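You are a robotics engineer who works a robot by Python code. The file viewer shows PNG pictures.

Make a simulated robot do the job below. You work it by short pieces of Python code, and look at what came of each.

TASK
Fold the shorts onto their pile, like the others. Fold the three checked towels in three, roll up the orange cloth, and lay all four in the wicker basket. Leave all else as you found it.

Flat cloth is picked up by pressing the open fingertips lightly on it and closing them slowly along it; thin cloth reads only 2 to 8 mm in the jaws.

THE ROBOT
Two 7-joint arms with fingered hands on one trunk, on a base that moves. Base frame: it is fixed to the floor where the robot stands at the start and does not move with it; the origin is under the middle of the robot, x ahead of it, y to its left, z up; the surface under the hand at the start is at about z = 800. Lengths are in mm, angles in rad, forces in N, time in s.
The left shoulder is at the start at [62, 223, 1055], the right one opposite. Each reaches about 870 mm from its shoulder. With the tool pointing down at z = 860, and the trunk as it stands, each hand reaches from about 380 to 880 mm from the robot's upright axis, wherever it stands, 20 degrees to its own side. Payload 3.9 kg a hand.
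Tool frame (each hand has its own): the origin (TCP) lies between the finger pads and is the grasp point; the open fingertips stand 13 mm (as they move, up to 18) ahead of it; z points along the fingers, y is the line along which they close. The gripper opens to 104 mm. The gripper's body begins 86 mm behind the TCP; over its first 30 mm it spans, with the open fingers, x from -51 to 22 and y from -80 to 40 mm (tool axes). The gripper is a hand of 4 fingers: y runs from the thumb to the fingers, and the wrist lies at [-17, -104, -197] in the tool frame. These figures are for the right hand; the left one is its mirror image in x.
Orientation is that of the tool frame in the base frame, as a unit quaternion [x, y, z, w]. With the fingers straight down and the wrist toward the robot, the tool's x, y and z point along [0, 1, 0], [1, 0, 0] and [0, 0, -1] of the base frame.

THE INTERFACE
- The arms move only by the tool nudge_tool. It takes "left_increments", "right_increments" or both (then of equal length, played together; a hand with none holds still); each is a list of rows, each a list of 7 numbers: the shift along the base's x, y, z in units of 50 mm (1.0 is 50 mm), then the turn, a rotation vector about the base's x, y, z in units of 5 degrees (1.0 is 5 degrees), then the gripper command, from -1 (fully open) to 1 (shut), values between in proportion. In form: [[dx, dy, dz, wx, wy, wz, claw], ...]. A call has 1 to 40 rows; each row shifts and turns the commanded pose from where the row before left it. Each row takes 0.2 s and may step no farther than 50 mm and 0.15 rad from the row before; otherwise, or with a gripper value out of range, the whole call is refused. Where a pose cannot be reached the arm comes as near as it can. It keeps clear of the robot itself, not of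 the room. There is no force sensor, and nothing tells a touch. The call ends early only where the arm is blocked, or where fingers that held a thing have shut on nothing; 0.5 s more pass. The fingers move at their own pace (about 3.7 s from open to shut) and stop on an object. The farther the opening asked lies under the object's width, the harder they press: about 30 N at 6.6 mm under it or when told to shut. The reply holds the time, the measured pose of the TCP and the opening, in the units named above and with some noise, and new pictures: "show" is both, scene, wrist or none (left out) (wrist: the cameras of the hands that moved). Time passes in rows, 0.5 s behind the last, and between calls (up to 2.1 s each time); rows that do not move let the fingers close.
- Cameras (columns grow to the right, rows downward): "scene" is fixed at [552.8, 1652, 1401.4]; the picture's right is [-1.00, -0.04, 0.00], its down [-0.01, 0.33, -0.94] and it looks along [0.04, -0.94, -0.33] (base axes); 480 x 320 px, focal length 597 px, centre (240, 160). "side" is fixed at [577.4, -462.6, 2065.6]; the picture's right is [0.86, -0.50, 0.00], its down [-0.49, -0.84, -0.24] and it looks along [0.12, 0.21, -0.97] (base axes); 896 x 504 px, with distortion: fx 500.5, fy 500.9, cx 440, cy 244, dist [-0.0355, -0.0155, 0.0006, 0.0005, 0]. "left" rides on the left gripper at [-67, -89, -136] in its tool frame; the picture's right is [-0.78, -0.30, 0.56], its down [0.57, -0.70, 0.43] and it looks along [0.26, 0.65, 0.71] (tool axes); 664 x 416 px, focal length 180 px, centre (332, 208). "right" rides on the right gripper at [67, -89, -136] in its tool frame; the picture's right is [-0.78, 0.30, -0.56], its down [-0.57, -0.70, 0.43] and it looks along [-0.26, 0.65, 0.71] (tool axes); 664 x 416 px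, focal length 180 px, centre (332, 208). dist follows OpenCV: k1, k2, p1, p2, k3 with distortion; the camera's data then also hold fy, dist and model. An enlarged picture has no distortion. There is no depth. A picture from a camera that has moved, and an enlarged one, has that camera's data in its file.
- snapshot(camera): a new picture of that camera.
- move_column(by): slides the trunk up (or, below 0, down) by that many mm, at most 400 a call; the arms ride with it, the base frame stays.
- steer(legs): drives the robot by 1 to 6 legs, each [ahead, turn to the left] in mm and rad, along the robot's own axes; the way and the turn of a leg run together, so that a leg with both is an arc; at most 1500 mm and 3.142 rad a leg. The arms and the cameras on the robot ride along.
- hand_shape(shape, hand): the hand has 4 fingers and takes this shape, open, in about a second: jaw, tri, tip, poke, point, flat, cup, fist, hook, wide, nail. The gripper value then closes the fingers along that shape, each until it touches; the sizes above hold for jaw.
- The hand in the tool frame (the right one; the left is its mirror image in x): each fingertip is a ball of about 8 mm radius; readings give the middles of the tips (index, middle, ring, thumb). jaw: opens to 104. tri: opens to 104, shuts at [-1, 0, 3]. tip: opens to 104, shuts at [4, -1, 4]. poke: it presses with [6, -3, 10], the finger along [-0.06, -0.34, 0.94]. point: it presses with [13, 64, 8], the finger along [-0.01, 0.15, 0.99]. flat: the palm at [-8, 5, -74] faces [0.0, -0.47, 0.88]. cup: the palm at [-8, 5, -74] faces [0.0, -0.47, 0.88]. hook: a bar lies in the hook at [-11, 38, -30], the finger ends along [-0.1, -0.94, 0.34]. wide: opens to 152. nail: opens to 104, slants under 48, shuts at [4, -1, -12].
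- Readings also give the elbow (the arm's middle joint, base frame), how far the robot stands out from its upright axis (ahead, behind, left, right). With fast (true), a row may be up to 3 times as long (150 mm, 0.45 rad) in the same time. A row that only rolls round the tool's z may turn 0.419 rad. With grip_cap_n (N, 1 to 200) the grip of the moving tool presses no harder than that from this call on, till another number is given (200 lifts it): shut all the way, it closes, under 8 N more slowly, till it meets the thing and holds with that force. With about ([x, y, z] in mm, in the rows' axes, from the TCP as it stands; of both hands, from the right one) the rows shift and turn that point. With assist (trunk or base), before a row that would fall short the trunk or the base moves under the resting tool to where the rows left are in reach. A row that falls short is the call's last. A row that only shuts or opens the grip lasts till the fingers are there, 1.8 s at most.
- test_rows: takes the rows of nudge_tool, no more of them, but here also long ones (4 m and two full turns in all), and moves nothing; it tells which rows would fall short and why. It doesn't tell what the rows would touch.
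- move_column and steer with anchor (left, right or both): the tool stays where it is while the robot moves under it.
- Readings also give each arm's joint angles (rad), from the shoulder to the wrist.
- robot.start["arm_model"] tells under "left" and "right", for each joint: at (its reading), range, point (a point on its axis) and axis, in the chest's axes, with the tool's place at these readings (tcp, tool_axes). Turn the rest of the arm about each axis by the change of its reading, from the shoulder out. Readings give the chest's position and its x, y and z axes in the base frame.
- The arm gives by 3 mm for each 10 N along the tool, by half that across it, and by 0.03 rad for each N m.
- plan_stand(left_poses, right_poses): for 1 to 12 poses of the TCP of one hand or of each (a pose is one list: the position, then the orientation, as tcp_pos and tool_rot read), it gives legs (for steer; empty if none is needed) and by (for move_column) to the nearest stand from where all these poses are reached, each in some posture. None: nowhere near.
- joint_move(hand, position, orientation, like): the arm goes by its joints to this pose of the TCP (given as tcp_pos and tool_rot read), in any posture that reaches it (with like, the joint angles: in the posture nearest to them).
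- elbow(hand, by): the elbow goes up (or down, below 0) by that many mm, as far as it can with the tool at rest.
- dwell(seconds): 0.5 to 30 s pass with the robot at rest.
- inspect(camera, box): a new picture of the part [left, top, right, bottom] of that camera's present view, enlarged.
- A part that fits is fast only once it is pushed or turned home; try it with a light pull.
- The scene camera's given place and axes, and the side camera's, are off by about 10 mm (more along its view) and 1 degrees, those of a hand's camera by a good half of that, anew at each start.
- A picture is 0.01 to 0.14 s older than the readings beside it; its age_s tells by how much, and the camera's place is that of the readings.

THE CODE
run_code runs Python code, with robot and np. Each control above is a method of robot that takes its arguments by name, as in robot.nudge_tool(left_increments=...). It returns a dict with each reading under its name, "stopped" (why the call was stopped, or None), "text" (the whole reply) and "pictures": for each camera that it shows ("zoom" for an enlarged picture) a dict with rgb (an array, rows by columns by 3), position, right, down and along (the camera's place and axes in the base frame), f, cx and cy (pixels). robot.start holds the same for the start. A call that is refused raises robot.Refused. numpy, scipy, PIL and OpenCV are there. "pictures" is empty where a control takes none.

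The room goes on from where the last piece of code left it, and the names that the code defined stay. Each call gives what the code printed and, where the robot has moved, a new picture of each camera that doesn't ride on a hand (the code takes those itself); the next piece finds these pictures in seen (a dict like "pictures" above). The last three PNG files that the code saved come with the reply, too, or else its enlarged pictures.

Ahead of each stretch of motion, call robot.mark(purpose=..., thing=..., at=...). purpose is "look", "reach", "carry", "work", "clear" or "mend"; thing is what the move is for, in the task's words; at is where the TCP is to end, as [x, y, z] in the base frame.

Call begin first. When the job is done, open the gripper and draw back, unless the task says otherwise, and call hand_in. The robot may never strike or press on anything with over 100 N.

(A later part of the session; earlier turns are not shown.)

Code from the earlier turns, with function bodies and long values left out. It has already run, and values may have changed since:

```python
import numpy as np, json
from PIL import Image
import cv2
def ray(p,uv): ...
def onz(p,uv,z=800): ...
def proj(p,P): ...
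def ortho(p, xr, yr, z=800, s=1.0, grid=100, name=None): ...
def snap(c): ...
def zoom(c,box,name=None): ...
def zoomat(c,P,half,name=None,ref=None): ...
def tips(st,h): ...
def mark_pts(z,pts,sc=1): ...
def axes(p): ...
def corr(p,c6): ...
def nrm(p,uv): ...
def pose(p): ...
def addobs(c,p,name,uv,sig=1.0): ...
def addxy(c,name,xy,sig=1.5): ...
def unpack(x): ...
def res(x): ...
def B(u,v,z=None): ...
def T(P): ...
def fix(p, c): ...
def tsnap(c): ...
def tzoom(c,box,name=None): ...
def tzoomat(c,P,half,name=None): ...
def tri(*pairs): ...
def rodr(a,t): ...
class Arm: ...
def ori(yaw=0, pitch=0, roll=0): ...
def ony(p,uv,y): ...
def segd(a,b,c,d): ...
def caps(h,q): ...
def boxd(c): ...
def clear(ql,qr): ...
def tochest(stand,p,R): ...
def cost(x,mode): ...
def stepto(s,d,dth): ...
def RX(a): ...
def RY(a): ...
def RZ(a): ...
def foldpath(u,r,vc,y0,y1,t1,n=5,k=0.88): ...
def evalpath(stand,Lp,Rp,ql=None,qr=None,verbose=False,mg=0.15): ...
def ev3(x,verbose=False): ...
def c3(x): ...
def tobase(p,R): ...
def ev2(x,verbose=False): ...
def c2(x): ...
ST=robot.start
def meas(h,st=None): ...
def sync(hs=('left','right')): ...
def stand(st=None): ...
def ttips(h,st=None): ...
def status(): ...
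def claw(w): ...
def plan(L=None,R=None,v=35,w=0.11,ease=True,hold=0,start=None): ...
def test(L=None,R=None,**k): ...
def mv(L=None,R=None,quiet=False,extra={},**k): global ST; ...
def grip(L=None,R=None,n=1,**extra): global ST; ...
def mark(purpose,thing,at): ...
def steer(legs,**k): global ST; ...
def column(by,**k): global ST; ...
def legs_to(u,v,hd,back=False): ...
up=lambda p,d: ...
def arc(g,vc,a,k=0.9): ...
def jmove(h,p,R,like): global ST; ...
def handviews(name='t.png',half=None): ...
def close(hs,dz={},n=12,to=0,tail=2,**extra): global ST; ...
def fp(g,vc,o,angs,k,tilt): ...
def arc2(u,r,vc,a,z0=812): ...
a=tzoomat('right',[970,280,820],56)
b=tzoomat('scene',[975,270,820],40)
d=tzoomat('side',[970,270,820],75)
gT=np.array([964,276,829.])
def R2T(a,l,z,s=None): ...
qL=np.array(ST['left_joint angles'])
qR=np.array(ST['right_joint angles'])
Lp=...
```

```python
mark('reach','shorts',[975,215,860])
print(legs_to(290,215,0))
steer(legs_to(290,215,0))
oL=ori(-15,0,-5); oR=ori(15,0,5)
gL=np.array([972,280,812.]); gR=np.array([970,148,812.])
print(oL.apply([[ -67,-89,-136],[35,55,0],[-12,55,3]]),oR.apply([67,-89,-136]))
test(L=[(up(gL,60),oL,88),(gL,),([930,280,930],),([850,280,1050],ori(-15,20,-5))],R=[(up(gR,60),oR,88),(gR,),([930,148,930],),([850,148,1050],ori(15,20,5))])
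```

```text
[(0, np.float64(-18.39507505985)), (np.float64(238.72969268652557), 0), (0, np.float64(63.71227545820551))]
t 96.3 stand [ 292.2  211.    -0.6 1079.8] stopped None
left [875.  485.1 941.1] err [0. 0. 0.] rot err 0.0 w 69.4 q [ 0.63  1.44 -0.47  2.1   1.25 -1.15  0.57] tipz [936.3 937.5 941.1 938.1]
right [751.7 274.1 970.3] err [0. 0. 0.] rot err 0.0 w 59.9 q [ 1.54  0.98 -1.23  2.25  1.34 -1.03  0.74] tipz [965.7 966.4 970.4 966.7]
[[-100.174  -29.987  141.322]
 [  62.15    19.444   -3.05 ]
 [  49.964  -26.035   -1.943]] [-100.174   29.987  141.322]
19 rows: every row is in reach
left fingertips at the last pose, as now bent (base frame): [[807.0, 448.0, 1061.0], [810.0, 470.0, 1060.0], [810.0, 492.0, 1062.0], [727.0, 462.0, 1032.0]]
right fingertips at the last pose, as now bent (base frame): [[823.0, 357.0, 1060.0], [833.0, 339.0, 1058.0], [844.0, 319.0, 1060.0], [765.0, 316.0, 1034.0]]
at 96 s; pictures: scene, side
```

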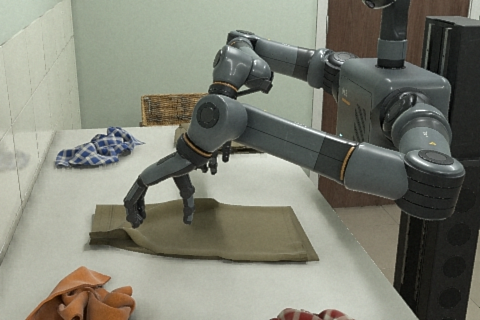

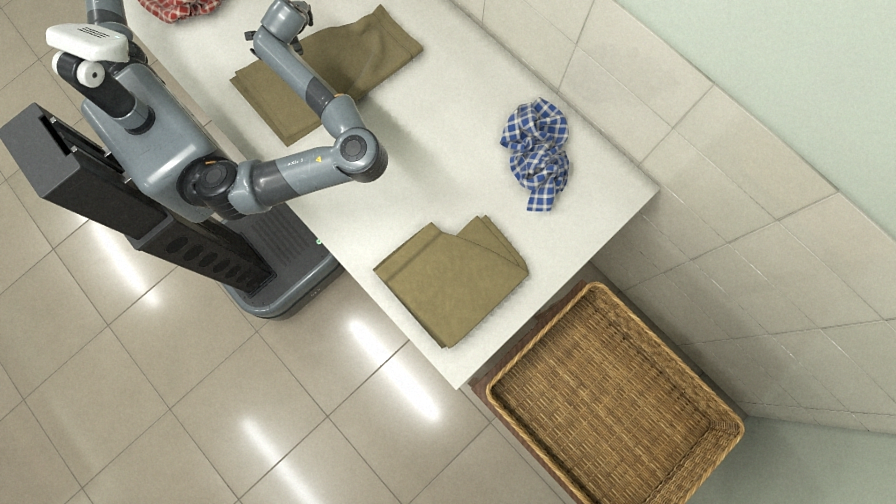

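```python
oL=ori(-15,0,-4); oR=ori(15,0,4)
mv(L=[(up(gL,70)+[-10,15,0],oL,88),(up(gL,28),)],R=[(up(gR,75)+[-25,0,0],oR,88),(up(gR,28),)])
print(ttips('left'),ttips('right'))
handviews()
a=ortho(tsnap('left'),(880,1080),(80,360),z=811,s=2,grid=50); b=ortho(tsnap('right'),(880,1080),(80,360),z=811,s=2,grid=50)
Image.fromarray(np.hstack([a,b])).save('t2.png')
```

```text
t 99.5 stand [ 292.2  211.2   -0.6 1079.5] stopped None
left [972.1 280.6 840.1] err [0.1 0.6 0.1] rot err 0.1 w 87.4 q [ 0.96  0.74 -0.91  1.63  0.81 -1.15  0.79] tipz [836.9 835.5 838.2 837.2]
right [969.5 148.2 839.9] err [-0.5  0.2 -0.1] rot err 0.3 w 88.5 q [ 1.32  0.88 -1.4   1.65  1.01 -0.89  1.01] tipz [837.  835.7 837.8 837.1]
[[1017.577  255.787  836.926]
 [1025.737  277.474  835.496]
 [1030.944  300.144  838.16 ]
 [ 920.74   293.963  837.242]] [[1015.221  173.608  836.996]
 [1022.463  151.153  835.731]
 [1028.086  128.963  837.821]
 [ 918.613  134.059  837.104]]
at 100 s; pictures: scene, side, t.png, t2.png
```

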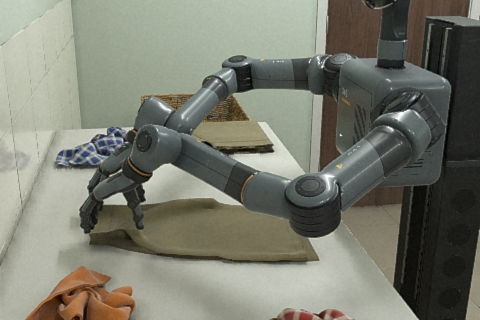

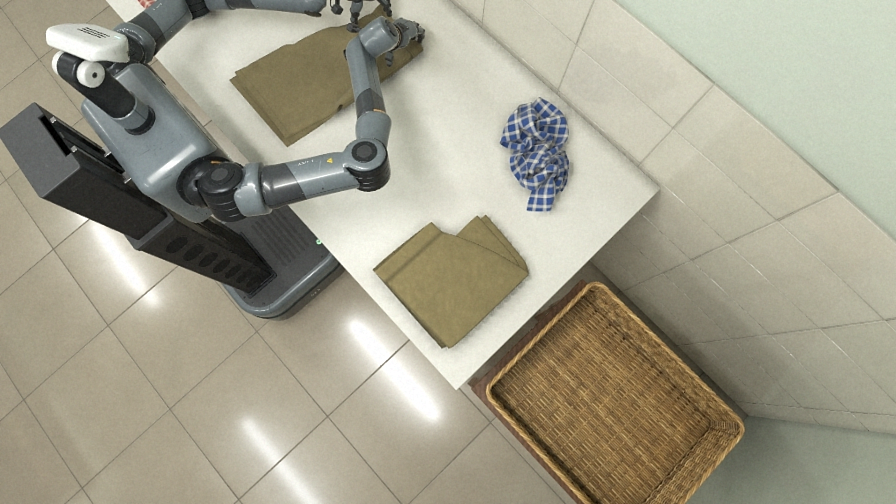

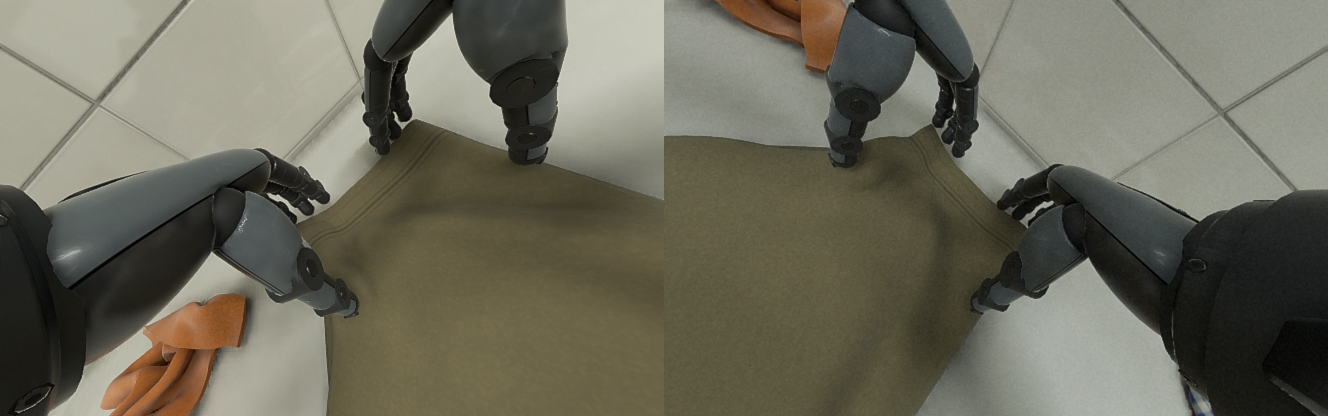

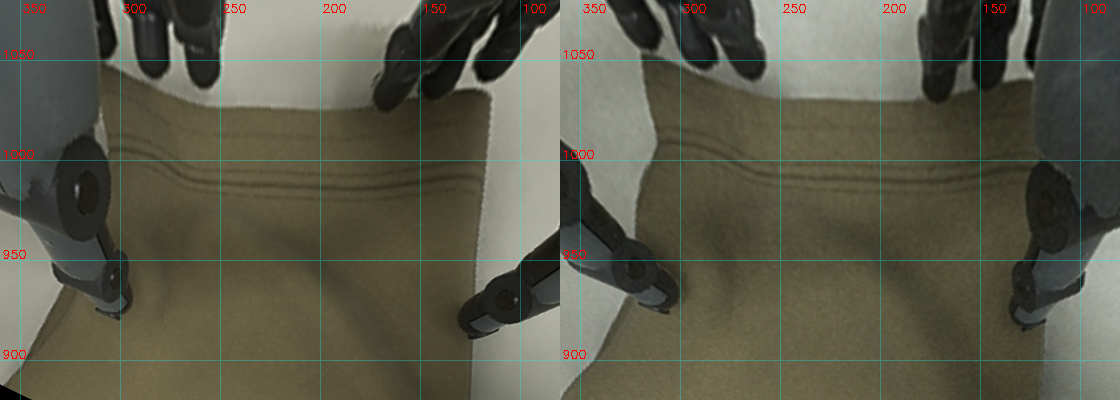

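```python
mv(L=[([964,279,822],),([964,279,809],)],R=[([963,152,824],),([963,152,811],)],v=9)
```

```text
t 101.2 stand [ 290.5  211.2   -0.6 1081. ] stopped None
left [964.4 279.7 813.6] err [0.4 0.7 4.6] rot err 0.7 w 87.4 q [ 0.92  0.74 -0.95  1.64  0.75 -1.1   0.82] tipz [810.9 810.3 812.1 810.2]
right [963.4 152.7 815.4] err [0.4 0.7 4.4] rot err 0.6 w 88.5 q [ 1.28  0.86 -1.42  1.65  0.93 -0.87  1.06] tipz [813.1 812.3 813.9 812. ]
at 101 s; pictures: scene, side
```

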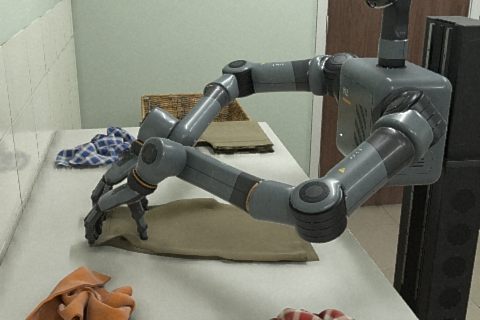

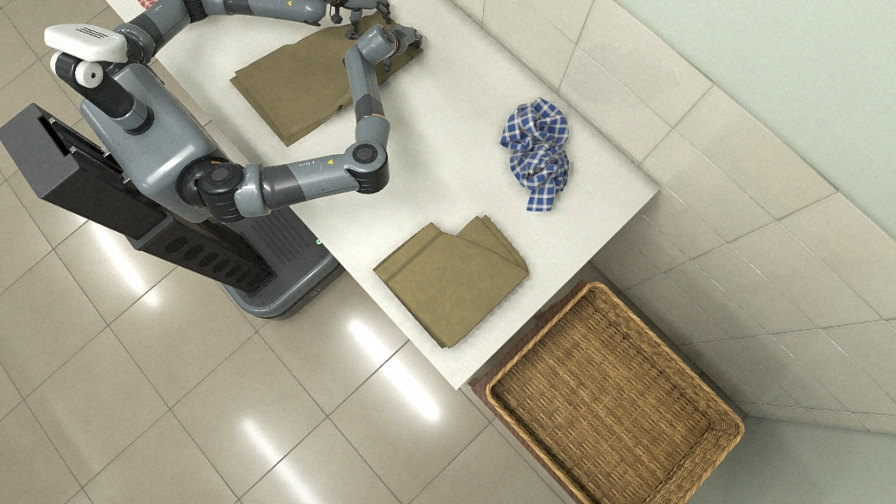

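```python
close(['left','right'],{'left':1,'right':1},n=16)
print(ST['left_fingertips'],ST['right_fingertips'])
handviews()
b=tzoomat('scene',[970,250,820],45); Image.fromarray(cv2.resize(b['rgb'],None,fx=2,fy=2,interpolation=cv2.INTER_CUBIC)).save('t2.png')
```

```text
t 110.7 stand [ 290.8  211.1   -0.6 1080.9] stopped None
left [964.  278.1 815. ] err [-0.  -0.9  5. ] rot err 0.8 w 12.0 q [ 0.92  0.74 -0.95  1.65  0.76 -1.1   0.82] tipz [812.1 810.  812.1 814.8]
right [963.  154.4 817.9] err [-0.   2.4  5.9] rot err 0.7 w 12.3 q [ 1.28  0.86 -1.41  1.65  0.94 -0.86  1.06] tipz [815.  813.4 815.3 817.6]
[[-8.1, 14.7, 3.7], [11.3, 16.6, 4.4], [29.7, 12.0, 0.8], [0.4, -6.2, 0.1]] [[8.4, 16.1, 3.7], [-10.7, 17.1, 3.9], [-29.6, 11.0, 0.6], [1.6, -4.8, 0.4]]
at 111 s; pictures: scene, side, t.png, t2.png
```

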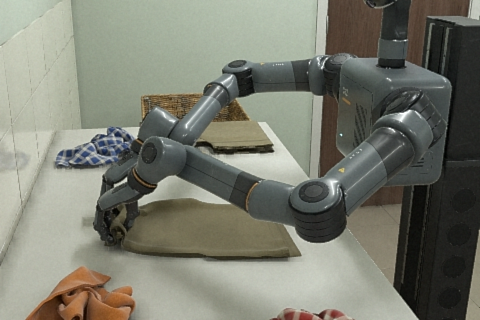

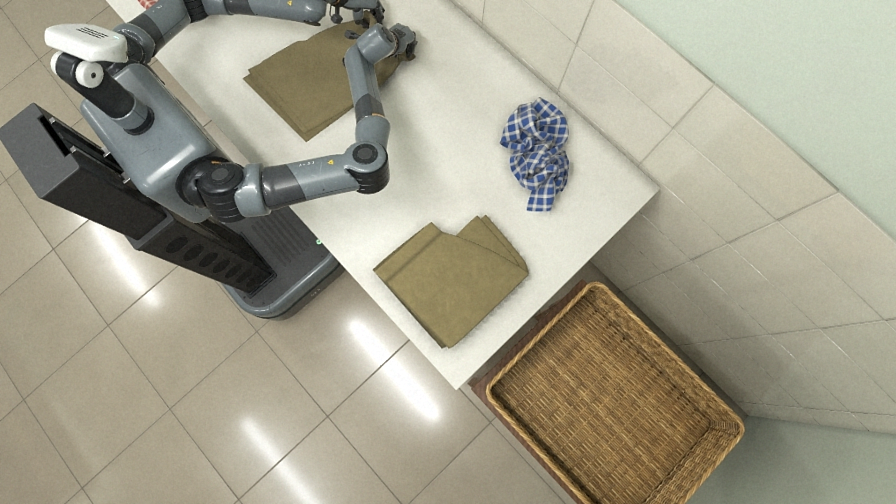

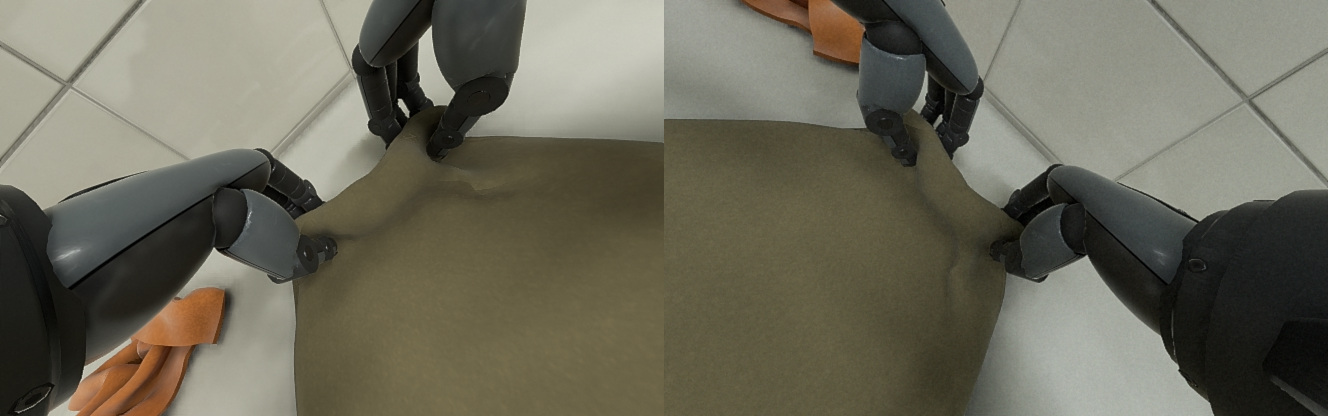

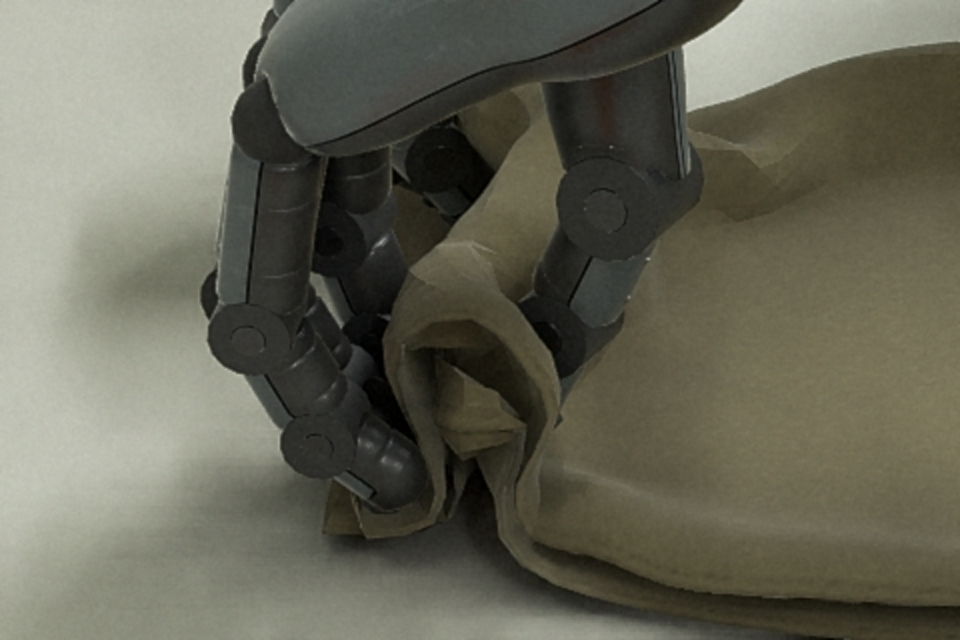

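```python
mark('carry','shorts',[820,215,1260])
oL=ori(-15,0,-4); oR=ori(15,0,4)
mv(L=[([955,280,870],),([900,281,980],RY(-8)*oL),([820,281,1060],RY(-15)*oL)],R=[([954,152,872],),([899,151,982],RY(-8)*oR),([819,151,1062],RY(-15)*oR)],v=25)
column(200)
handviews()
```

```text
t 114.0 stand [ 292.   211.1   -0.6 1079.6] stopped None
left [ 819.8  280.6 1059.4] err [-0.2 -0.4 -0.6] rot err 0.4 w 8.7 q [ 1.04  1.05 -0.61  2.37  0.91 -1.55  1.08] tipz [1059.9 1059.6 1060.2 1056.8]
right [ 818.3  152.7 1061.8] err [-0.7  1.7 -0.2] rot err 0.2 w 9.8 q [ 1.53  1.32 -1.13  2.38  1.06 -1.23  1.3 ] tipz [1062.2 1061.4 1063.9 1060.2]
t 117.1 stand [ 292.9  210.9   -0.6 1279.9] stopped None
left [ 820.3  280.8 1258.1] err [0. 0. 0.] rot err 0.0 w 8.7 q [ 1.03  1.05 -0.61  2.37  0.91 -1.55  1.08] tipz [1258.6 1258.3 1258.9 1255.5]
right [ 819.1  152.7 1260.9] err [0. 0. 0.] rot err 0.0 w 9.8 q [ 1.54  1.32 -1.14  2.39  1.06 -1.22  1.3 ] tipz [1261.4 1260.5 1262.9 1259.3]
at 117 s; pictures: scene, side, t.png
```

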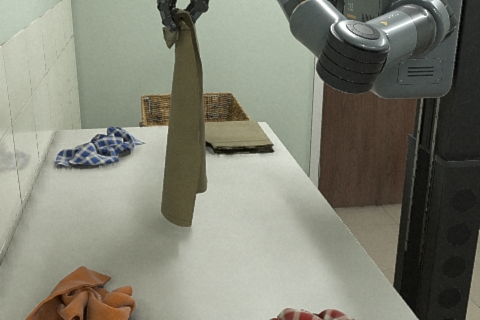

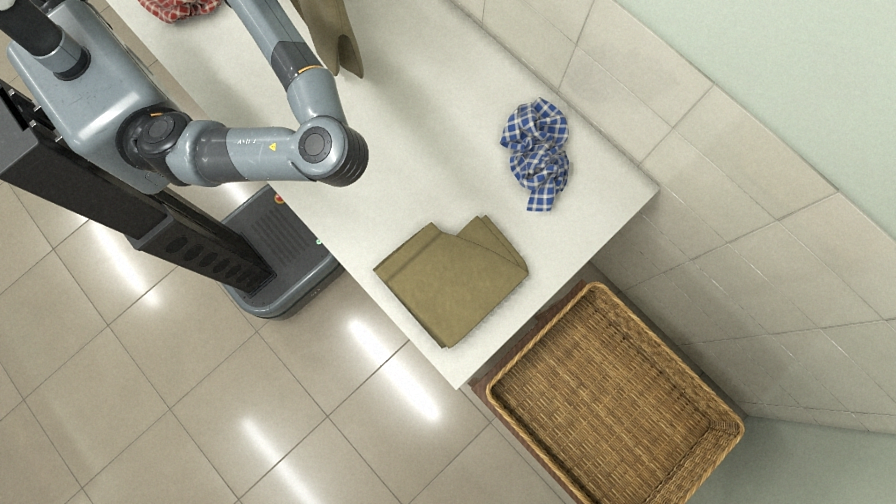

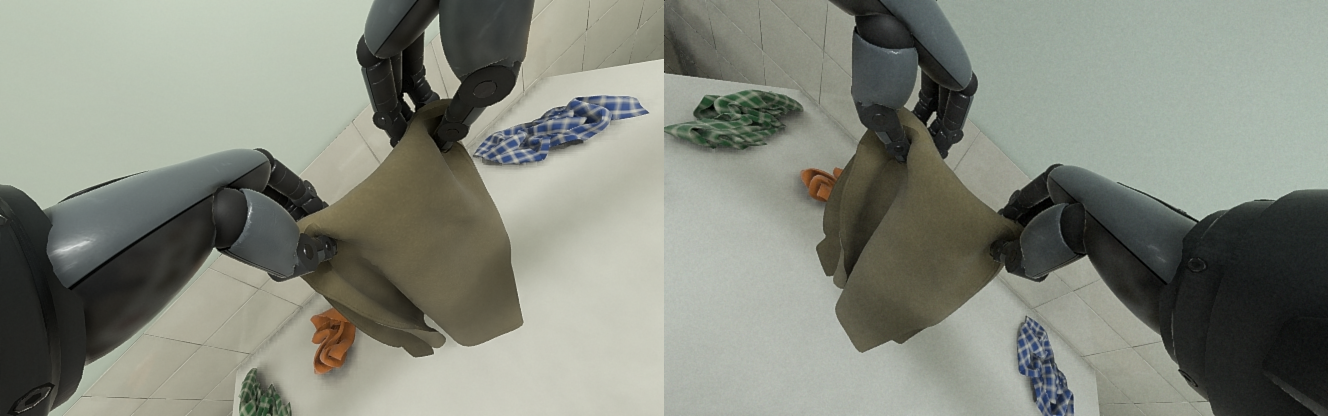

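```python
a=tzoomat('left',[820,270,950],130); b=tzoomat('right',[820,270,950],130)
c=tzoom('scene',[100,70,340,230]); d=tzoom('side',[260,0,430,96])
Image.fromarray(np.vstack([np.hstack([a['rgb'],b['rgb']]),np.hstack([cv2.resize(c['rgb'],(624,416)),cv2.resize(d['rgb'],(704,416))])])).save('t.png')
```

```text
at 120 s; pictures: t.png
```

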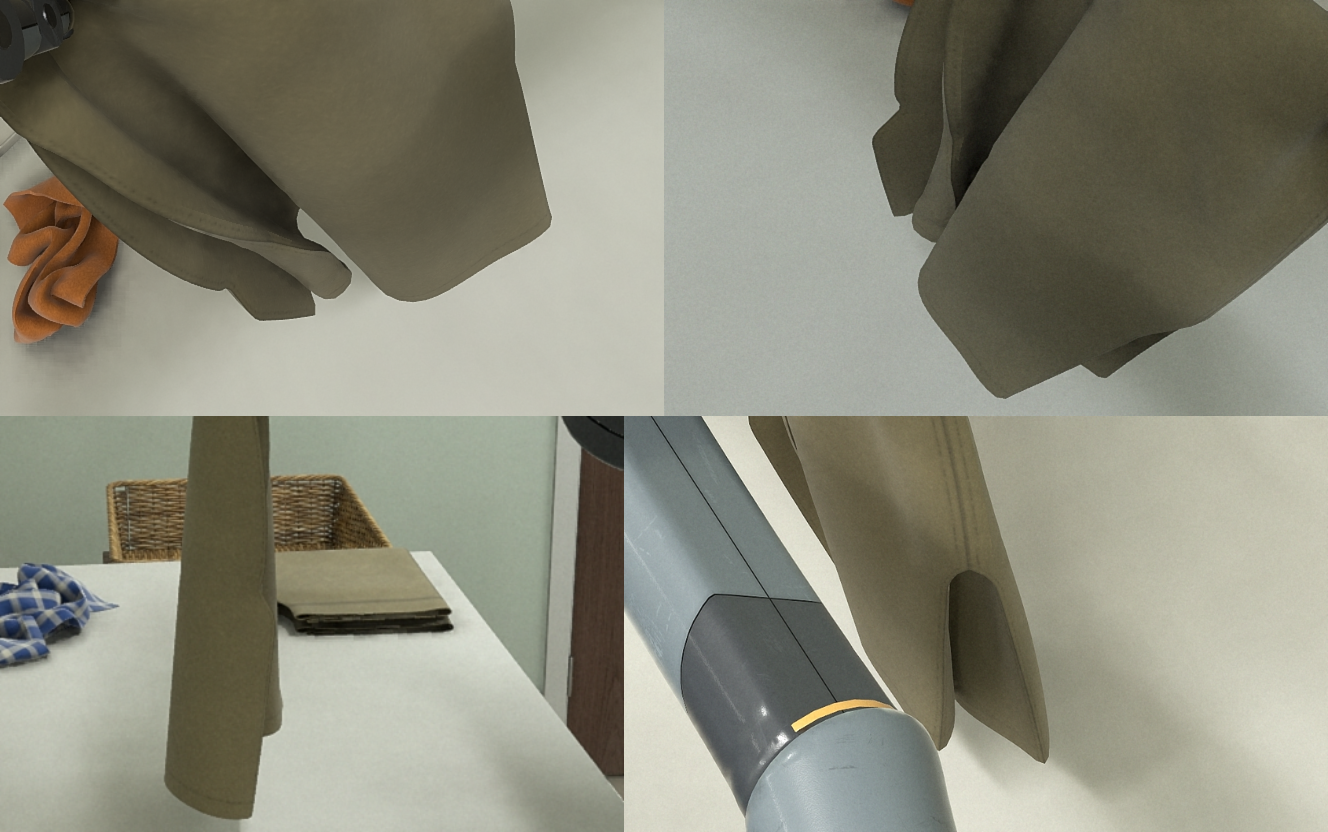

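```python
qL=np.array(ST['left_joint angles']);qR=np.array(ST['right_joint angles'])
def pair(c,yaw,pitch,d=132,dzl=0):
    G=RZ(yaw); c=np.array(c,float)
    return (c+G.apply([0,d/2,dzl]),G*RY(-pitch)*oL),(c+G.apply([0,-d/2,0]),G*RY(-pitch)*oR)
lay=[((602,-280,1235),15),((602,-450,1120),10),((602,-615,1010),10),((602,-540,985),20),((602,-385,865),40),((602,-400,850),0),((602,-230,850),-10)]
out=[]
for u in (300,350):
  for v in (-120,-60,0,60):
    for hd in (-45,-55,-65):
      for z in (1200,1280):
        PP=[pair(c,-90,p) for c,p in lay]
        o=evalpath((u,v,hd,z),[p[0] for p in PP],[p[1] for p in PP],qL,qR)
        out.append((o[:,:2].max()+max(0,80-o[:,3].min()),u,v,hd,z,o[:,2].min(),o[:,3].min(),o[:,4:].min(),o[:,4:].max()))
out.sort()
for o in out[:8]: print(np.round(o,1))
```

```text
[  28.7  300.    60.   -65.  1200.    23.2   51.9    1.2    2.4]
[  66.1  350.    60.   -45.  1200.    -3.7   77.     0.6    2.4]
[  70.   300.    60.   -65.  1280.    23.2   38.9    1.     2.4]
[  84.5  300.     0.   -45.  1200.    -7.    36.8    0.9    2.4]
[  87.7  300.    60.   -45.  1280.   -22.    49.     0.5    2.4]
[ 103.3  300.     0.   -55.  1280.    17.6   14.9    1.1    2.4]
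[ 104.6  300.     0.   -45.  1280.   -15.9   24.1    0.8    2.4]
[ 105.6  300.    60.   -55.  1200.    20.   -22.6    0.7    2.4]
at 120 s; pictures: none, as the robot has not moved
```

```python
lay=[((602,-320,1225),15),((602,-460,1115),10),((602,-600,1010),10),((602,-540,985),20),((602,-385,865),40),((602,-400,850),0),((602,-250,850),-10)]
out=[]
for u in (300,350):
  for v in (60,100,140):
    for hd in (-55,-65,-72):
      for z in (1140,1200):
        PP=[pair(c,-90,p) for c,p in lay]
        o=evalpath((u,v,hd,z),[p[0] for p in PP],[p[1] for p in PP],qL,qR)
        out.append((o[:,:2].max()+max(0,90-o[:,3].min()),u,v,hd,z,o[:,2].min(),o[:,3].min(),o[:,4:].min(),o[:,4:].max()))
out.sort()
for o in out[:8]: print(np.round(o,1))
o=out[0]; evalpath(tuple(o[1:5]),[p[0] for p in PP],[p[1] for p in PP],qL,qR,verbose=True);
```

```text
[   0.4  300.   100.   -65.  1200.    23.2  115.7    0.9    2.2]
[   0.4  300.   100.   -72.  1140.    23.2  112.6    1.2    2.3]
[   0.4  300.   100.   -72.  1200.    23.2  108.5    1.1    2.3]
[   0.4  350.   140.   -65.  1200.    23.2   92.9    0.5    2.3]
[   0.5  350.   140.   -72.  1200.    23.2  124.2    1.     2.2]
[   0.5  350.   100.   -72.  1200.    23.3   93.4    1.2    2.3]
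[   0.5  300.   140.   -72.  1140.    22.9  134.7    0.8    2.2]
[   0.5  350.   100.   -72.  1140.    23.2   97.2    1.3    2.3]
0 [  0.   0.  23. 116.] [ 0.85  1.33 -0.23  2.2   1.56 -1.22  0.35] [ 1.89  0.83 -1.21  2.21  1.2  -1.82  1.86]
1 [  0.   0.  23. 189.] [ 1.1   0.98 -0.73  1.77  1.31 -1.1   0.25] [ 1.64  0.92 -1.4   2.01  0.94 -1.47  1.68]
2 [  0.   0.  23. 190.] [ 1.28  0.49 -0.9   0.95  1.32 -0.88 -0.11] [ 1.47  0.8  -1.53  1.54  0.79 -1.09  1.52]
3 [  0.   0.  23. 210.] [ 1.    0.78 -0.93  1.5   1.07 -0.65  0.18] [ 1.43  0.82 -1.63  1.78  0.47 -1.25  1.8 ]
4 [  0.   0.  23. 128.] [ 0.16  0.85 -0.68  1.84  0.2  -0.09  0.44] [ 1.22  0.45 -1.94  1.8  -0.06 -1.79  2.16]
5 [  0.   0.  23. 178.] [ 0.98  1.04 -1.29  1.77  1.15 -0.64  0.36] [ 1.22  0.71 -1.63  1.89  0.54 -1.28  1.94]
6 [  0.   0.  23. 123.] [ 0.85  1.42 -1.3   2.2   1.16 -0.7   0.43] [ 1.17  0.59 -1.62  2.13  0.6  -1.48  2.13]
at 120 s; pictures: none, as the robot has not moved
```

```python
mark('carry','shorts',[602,-320,1240])
print(legs_to(305,100,-68))
steer(legs_to(305,100,-68))
l,r=pair((602,-310,1250),-90,15,dzl=-8)
test(L=[l],R=[r])
```

```text
[(0, np.float64(-83.14700546607315)), (np.float64(111.60619126452683), 0), (0, np.float64(15.767042715528845))]
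t 126.8 stand [ 305.8  101.5  -67.3 1279.8] stopped None
left [ 578.1 -355.6 1259.1] err [0. 0. 0.] rot err 0.0 w 5.9 q [ 1.03  1.05 -0.61  2.38  0.9  -1.55  1.08] tipz [1258.7 1258.2 1260.3 1256.5]
right [ 460.2 -405.  1262.3] err [0. 0. 0.] rot err 0.0 w 4.2 q [ 1.54  1.32 -1.14  2.39  1.06 -1.22  1.3 ] tipz [1260.4 1260.1 1262.7 1260.3]
6 rows: every row is in reach
left fingertips at the last pose, as now bent (base frame): [[710.0, -170.0, 1241.0], [729.0, -171.0, 1241.0], [748.0, -166.0, 1243.0], [719.0, -150.0, 1239.0]]
right fingertips at the last pose, as now bent (base frame): [[603.0, -193.0, 1247.0], [588.0, -205.0, 1248.0], [567.0, -207.0, 1250.0], [585.0, -183.0, 1247.0]]
at 127 s; pictures: scene, side
```

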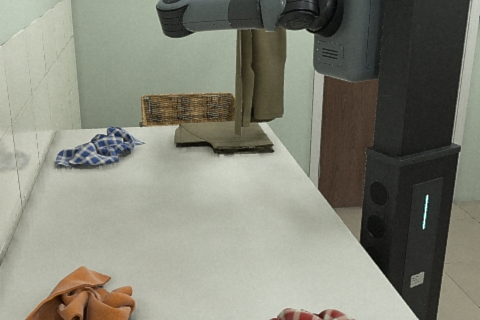

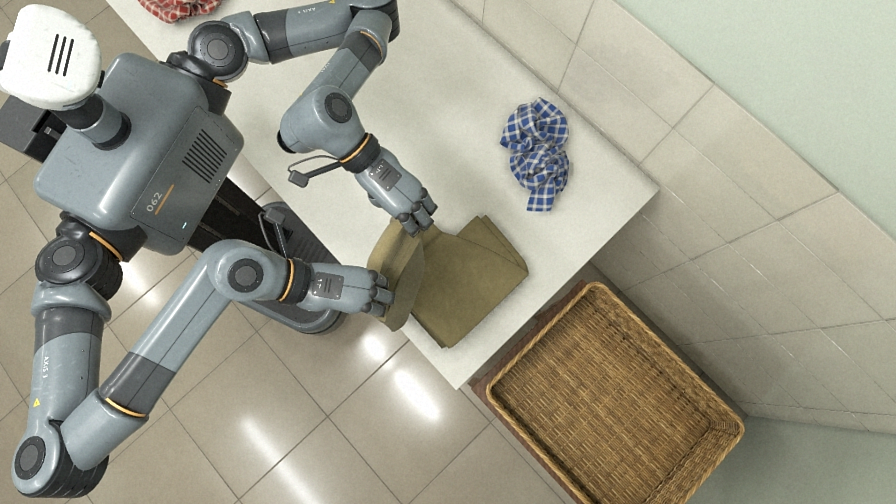

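```python
mv(L=[l],R=[r],v=25,w=0.08)
handviews()
c=tzoom('scene',[130,20,340,160]); d=tzoom('side',[330,150,600,370])
Image.fromarray(np.hstack([cv2.resize(c['rgb'],(759,506)),d['rgb']])).save('t2.png')
print(ST['left_fingertips'],ST['right_fingertips'])
```

```text
t 131.2 stand [ 305.   100.   -67.3 1279.5] stopped None
left [ 665.7 -310.7 1240.7] err [-2.3 -0.7 -1.3] rot err 0.3 w 5.6 q [ 0.51  1.29 -0.06  2.34  1.42 -1.18  0.35] tipz [1240.2 1239.8 1242.4 1237.4]
right [ 537.4 -311.3 1249.2] err [ 1.4 -1.3 -0.8] rot err 0.4 w 4.2 q [ 1.82  0.77 -1.29  2.27  1.08 -1.8   1.96] tipz [1247.6 1247.  1249.6 1246.5]
[[-8.0, 13.1, 3.9], [11.0, 12.9, 4.2], [29.9, 7.8, 0.2], [-0.9, -7.0, 1.6]] [[8.7, 12.0, 4.8], [-11.3, 15.1, 6.1], [-29.7, 7.6, 1.4], [-3.6, -6.5, 1.1]]
at 132 s; pictures: scene, side, t.png, t2.png
```

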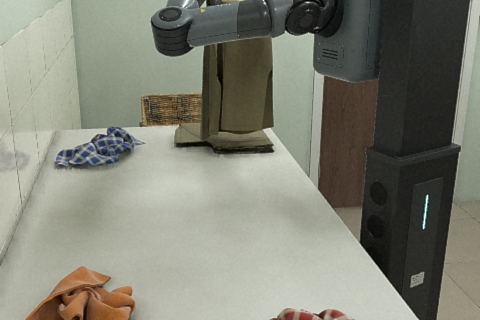

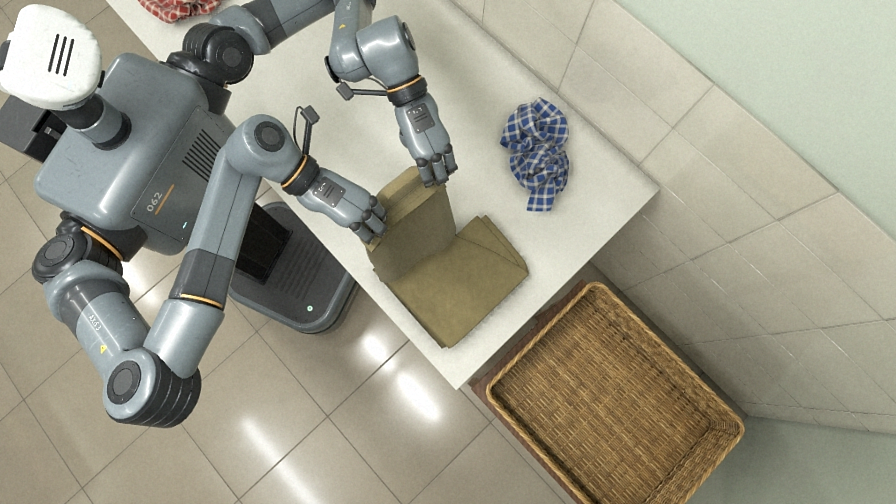

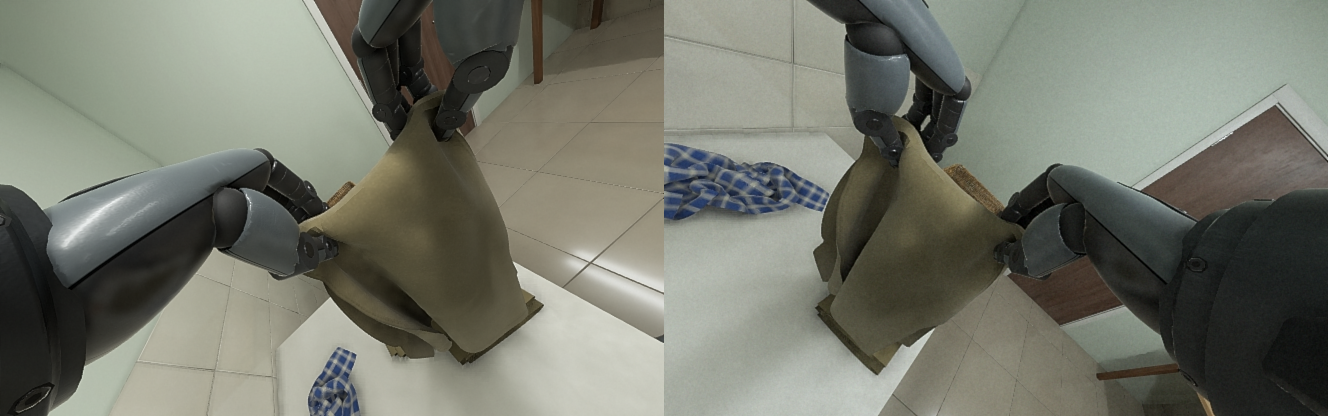

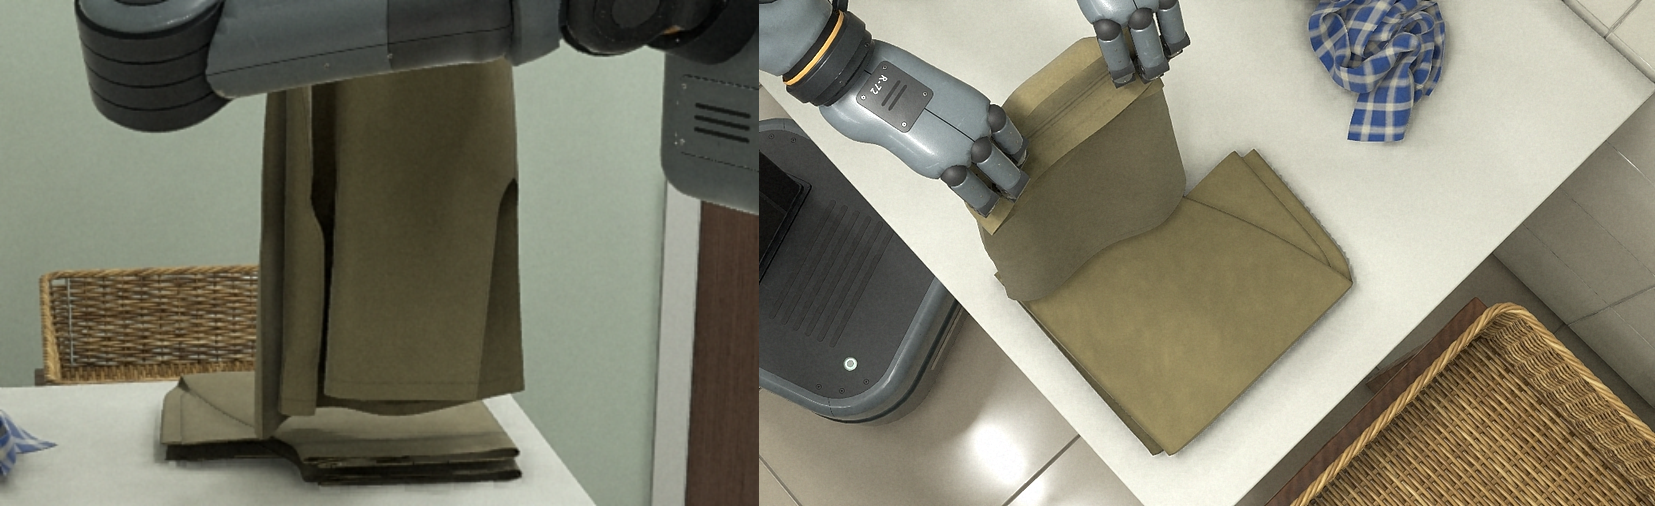

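```python
lay1=[((604,-345,1205),12),((604,-450,1115),10),((604,-590,1015),10)]
lay2=[((604,-580,975),15),((604,-520,985),22),((604,-440,940),32),((604,-385,868),40)]
PP=[pair(c,-90,p) for c,p in lay1+lay2]
test(L=[p[0] for p in PP],R=[p[1] for p in PP],v=25)
```

```text
28 rows: every row is in reach
left fingertips at the last pose, as now bent (base frame): [[729.0, -241.0, 872.0], [747.0, -242.0, 874.0], [766.0, -236.0, 876.0], [737.0, -225.0, 862.0]]
right fingertips at the last pose, as now bent (base frame): [[621.0, -265.0, 871.0], [606.0, -276.0, 874.0], [585.0, -278.0, 875.0], [603.0, -257.0, 863.0]]
at 134 s; pictures: scene, side
```

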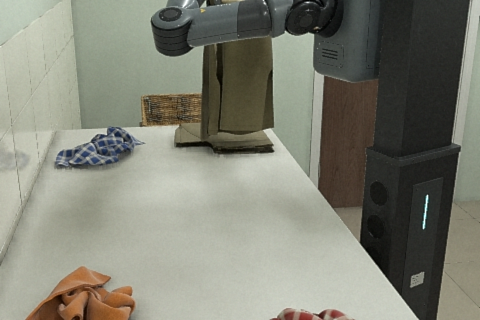

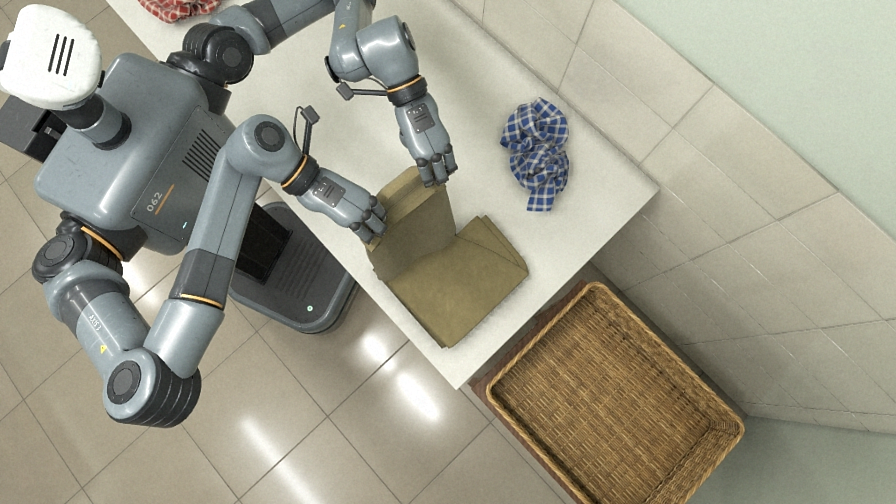

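```python
lay1=[((605,-360,1208),12),((605,-465,1130),10),((605,-590,1020),10)]
PP=[pair(c,-90,p,d=130,dzl=-3) for c,p in lay1]
mark('work','shorts',[605,-385,868])
mv(L=[p[0] for p in PP],R=[p[1] for p in PP],v=28)
handviews()
c=tzoom('scene',[130,60,310,180]); d=tzoom('side',[330,150,600,370])
Image.fromarray(np.hstack([cv2.resize(c['rgb'],(759,506)),d['rgb']])).save('t2.png')
```

```text
t 137.8 stand [ 305.3  100.3  -67.3 1280.7] stopped None
left [ 669.7 -590.4 1016.2] err [-0.3 -0.4 -0.8] rot err 0.4 w 5.6 q [ 1.08  0.48 -0.79  1.02  1.15 -0.84 -0.11] tipz [1014.7 1013.8 1016.4 1013.5]
right [ 540.8 -590.4 1019.7] err [ 0.8 -0.4 -0.3] rot err 0.3 w 3.9 q [ 1.41  0.69 -1.61  1.47  0.67 -1.02  1.62] tipz [1018.2 1016.  1018.9 1018. ]
at 138 s; pictures: scene, side, t.png, t2.png
```

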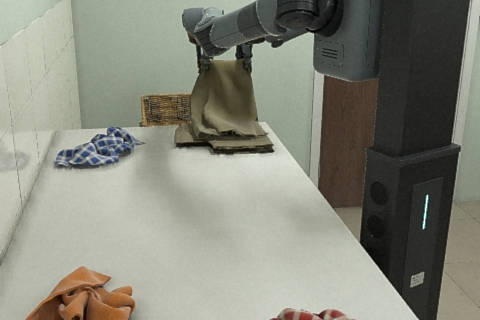

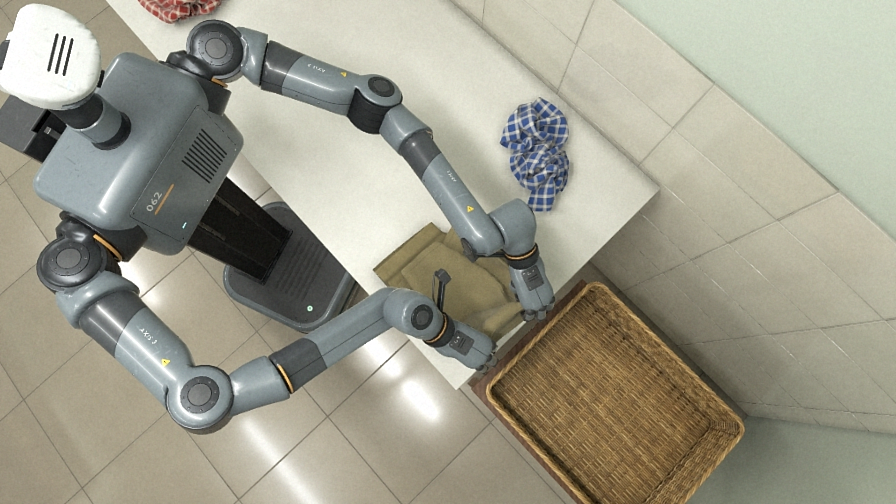

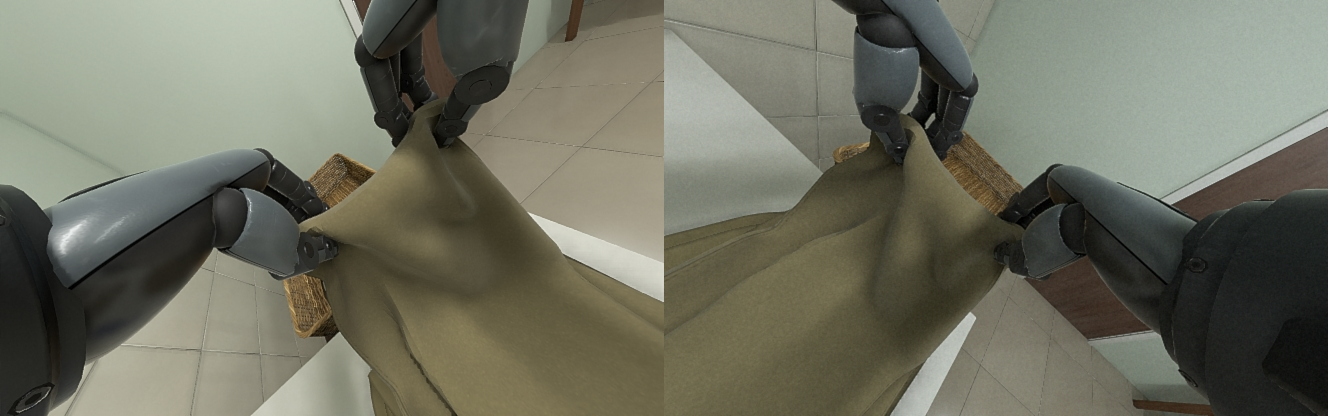

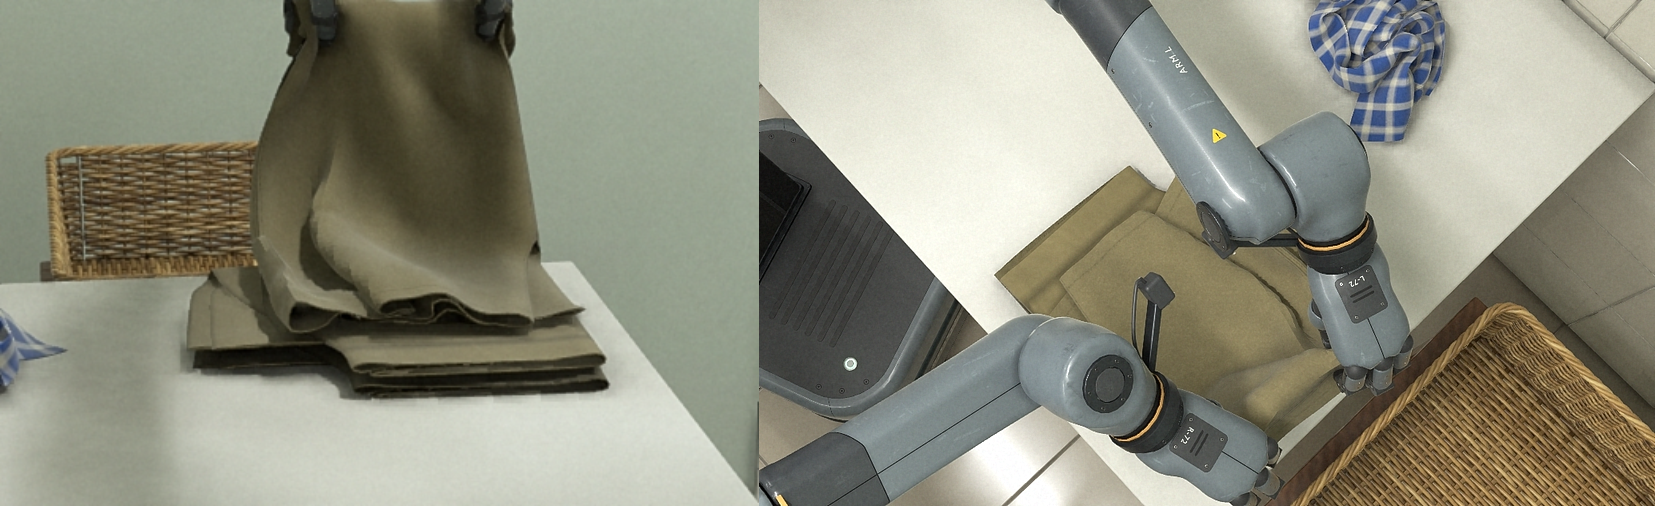

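```python
lay2=[((603,-615,1005),12),((603,-590,965),17),((603,-525,975),24),((603,-445,940),33),((603,-392,878),40)]
PP=[pair(c,-90,p,d=130) for c,p in lay2]
mv(L=[p[0] for p in PP],R=[p[1] for p in PP],v=24)
handviews()
c=tzoom('scene',[130,60,310,180]); d=ortho(tzoom('side',[330,150,600,370]),(440,860),(-640,-200),z=845,s=1.2,grid=50)
Image.fromarray(np.hstack([cv2.resize(c['rgb'],(759,d.shape[0])),d])).save('t2.png')
```

```text
t 141.7 stand [ 305.3  100.6  -67.3 1279.1] stopped None
left [ 666.5 -392.4  878. ] err [-1.5 -0.4  0. ] rot err 0.3 w 5.6 q [ 0.09  0.72 -0.64  1.73  0.52 -0.05  0.  ] tipz [882.  883.7 886.1 873.3]
right [ 539.3 -392.4  878.8] err [ 1.3 -0.4  0.8] rot err 0.5 w 3.6 q [ 1.1   0.34 -1.97  1.56 -0.16 -1.67  2.2 ] tipz [881.9 885.4 885.6 875.7]
at 142 s; pictures: scene, side, t.png, t2.png
```

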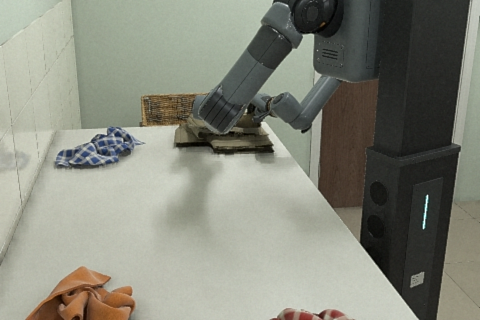

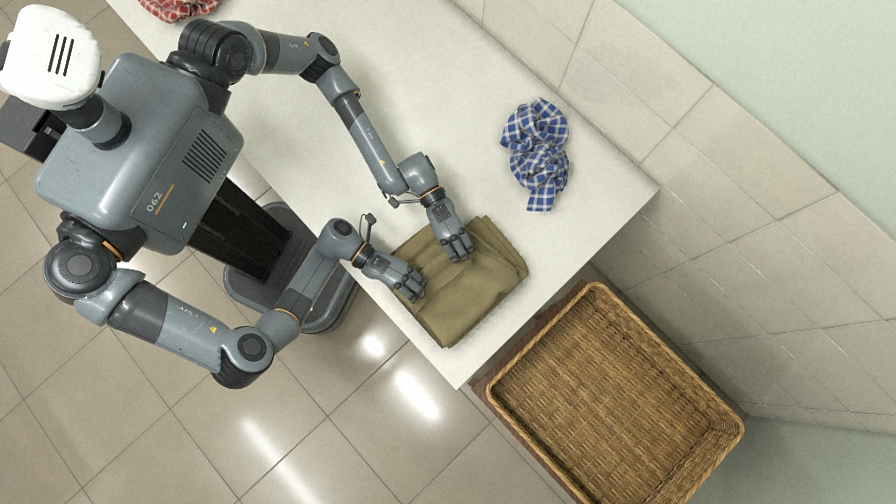

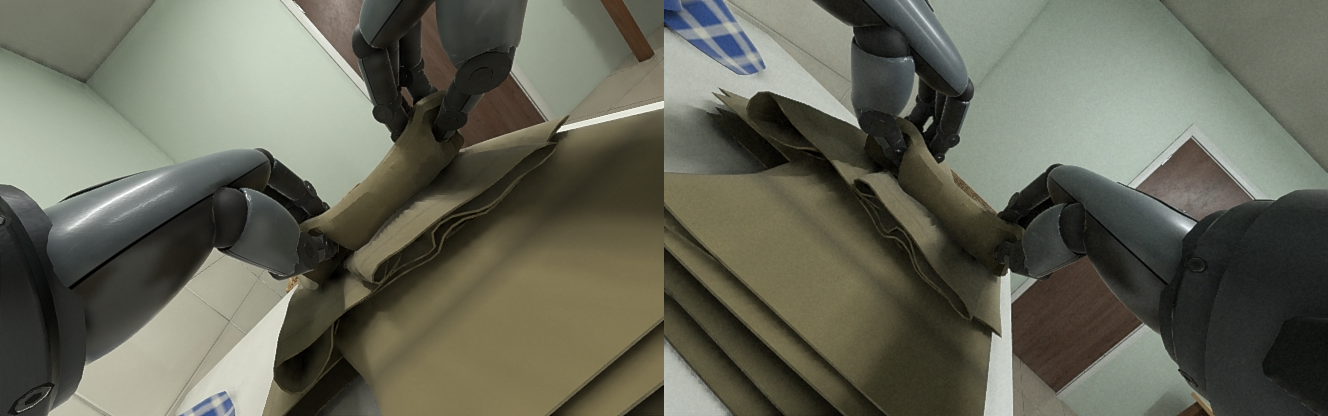

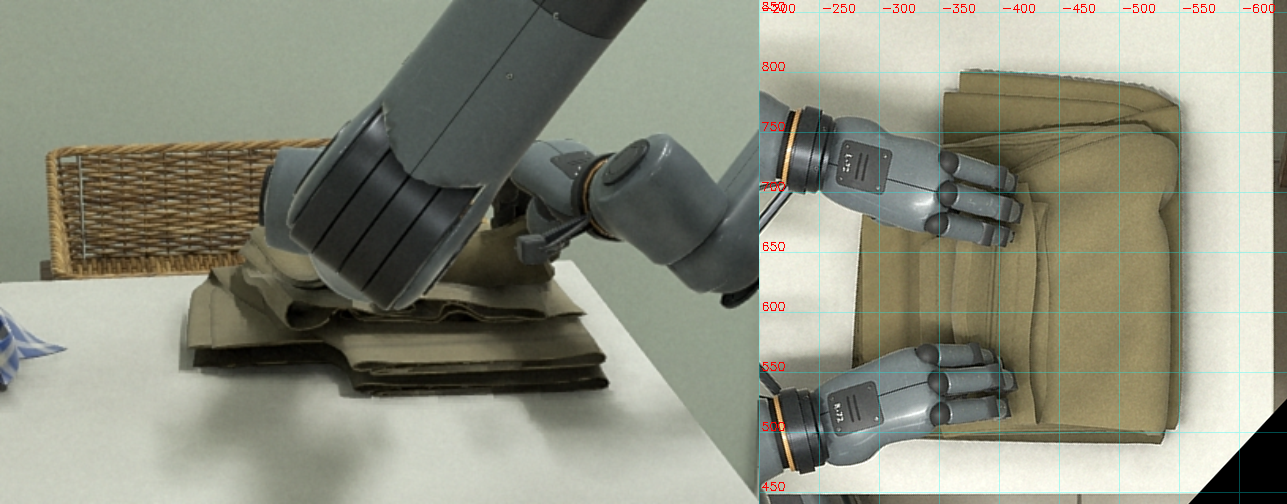

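```python
mark('clear','shorts',[603,-400,900])
l,r=pair((603,-388,888),-90,33,d=130)
mv(L=[(*l,50)],R=[(*r,50)],v=3,w=0.03,hold=3,quiet=True)
l,r=pair((603,-405,905),-90,-5,d=130)
mv(L=[(*l,80)],R=[(*r,80)],v=10,w=0.1)
handviews()
c=tzoom('scene',[150,90,290,183]); d=ortho(tzoom('side',[330,150,600,370]),(440,860),(-640,-200),z=850,s=1.2,grid=50)
Image.fromarray(np.hstack([cv2.resize(c['rgb'],(759,d.shape[0])),d])).save('t2.png')
```

```text
t 146.6 stand [ 305.4  100.7  -67.3 1279.8] stopped None
left [ 666.5 -406.1  904.9] err [-1.5 -1.1 -0.1] rot err 0.2 w 79.2 q [ 0.63  0.8  -0.8   1.66  1.01 -1.    0.14] tipz [897.4 896.1 897.3 906. ]
right [ 536.6 -406.3  904.2] err [-1.4 -1.3 -0.8] rot err 0.2 w 80.1 q [ 1.17  0.65 -1.6   1.79  0.59 -1.19  1.85] tipz [897.1 896.  896.1 905.2]
at 147 s; pictures: scene, side, t.png, t2.png
```

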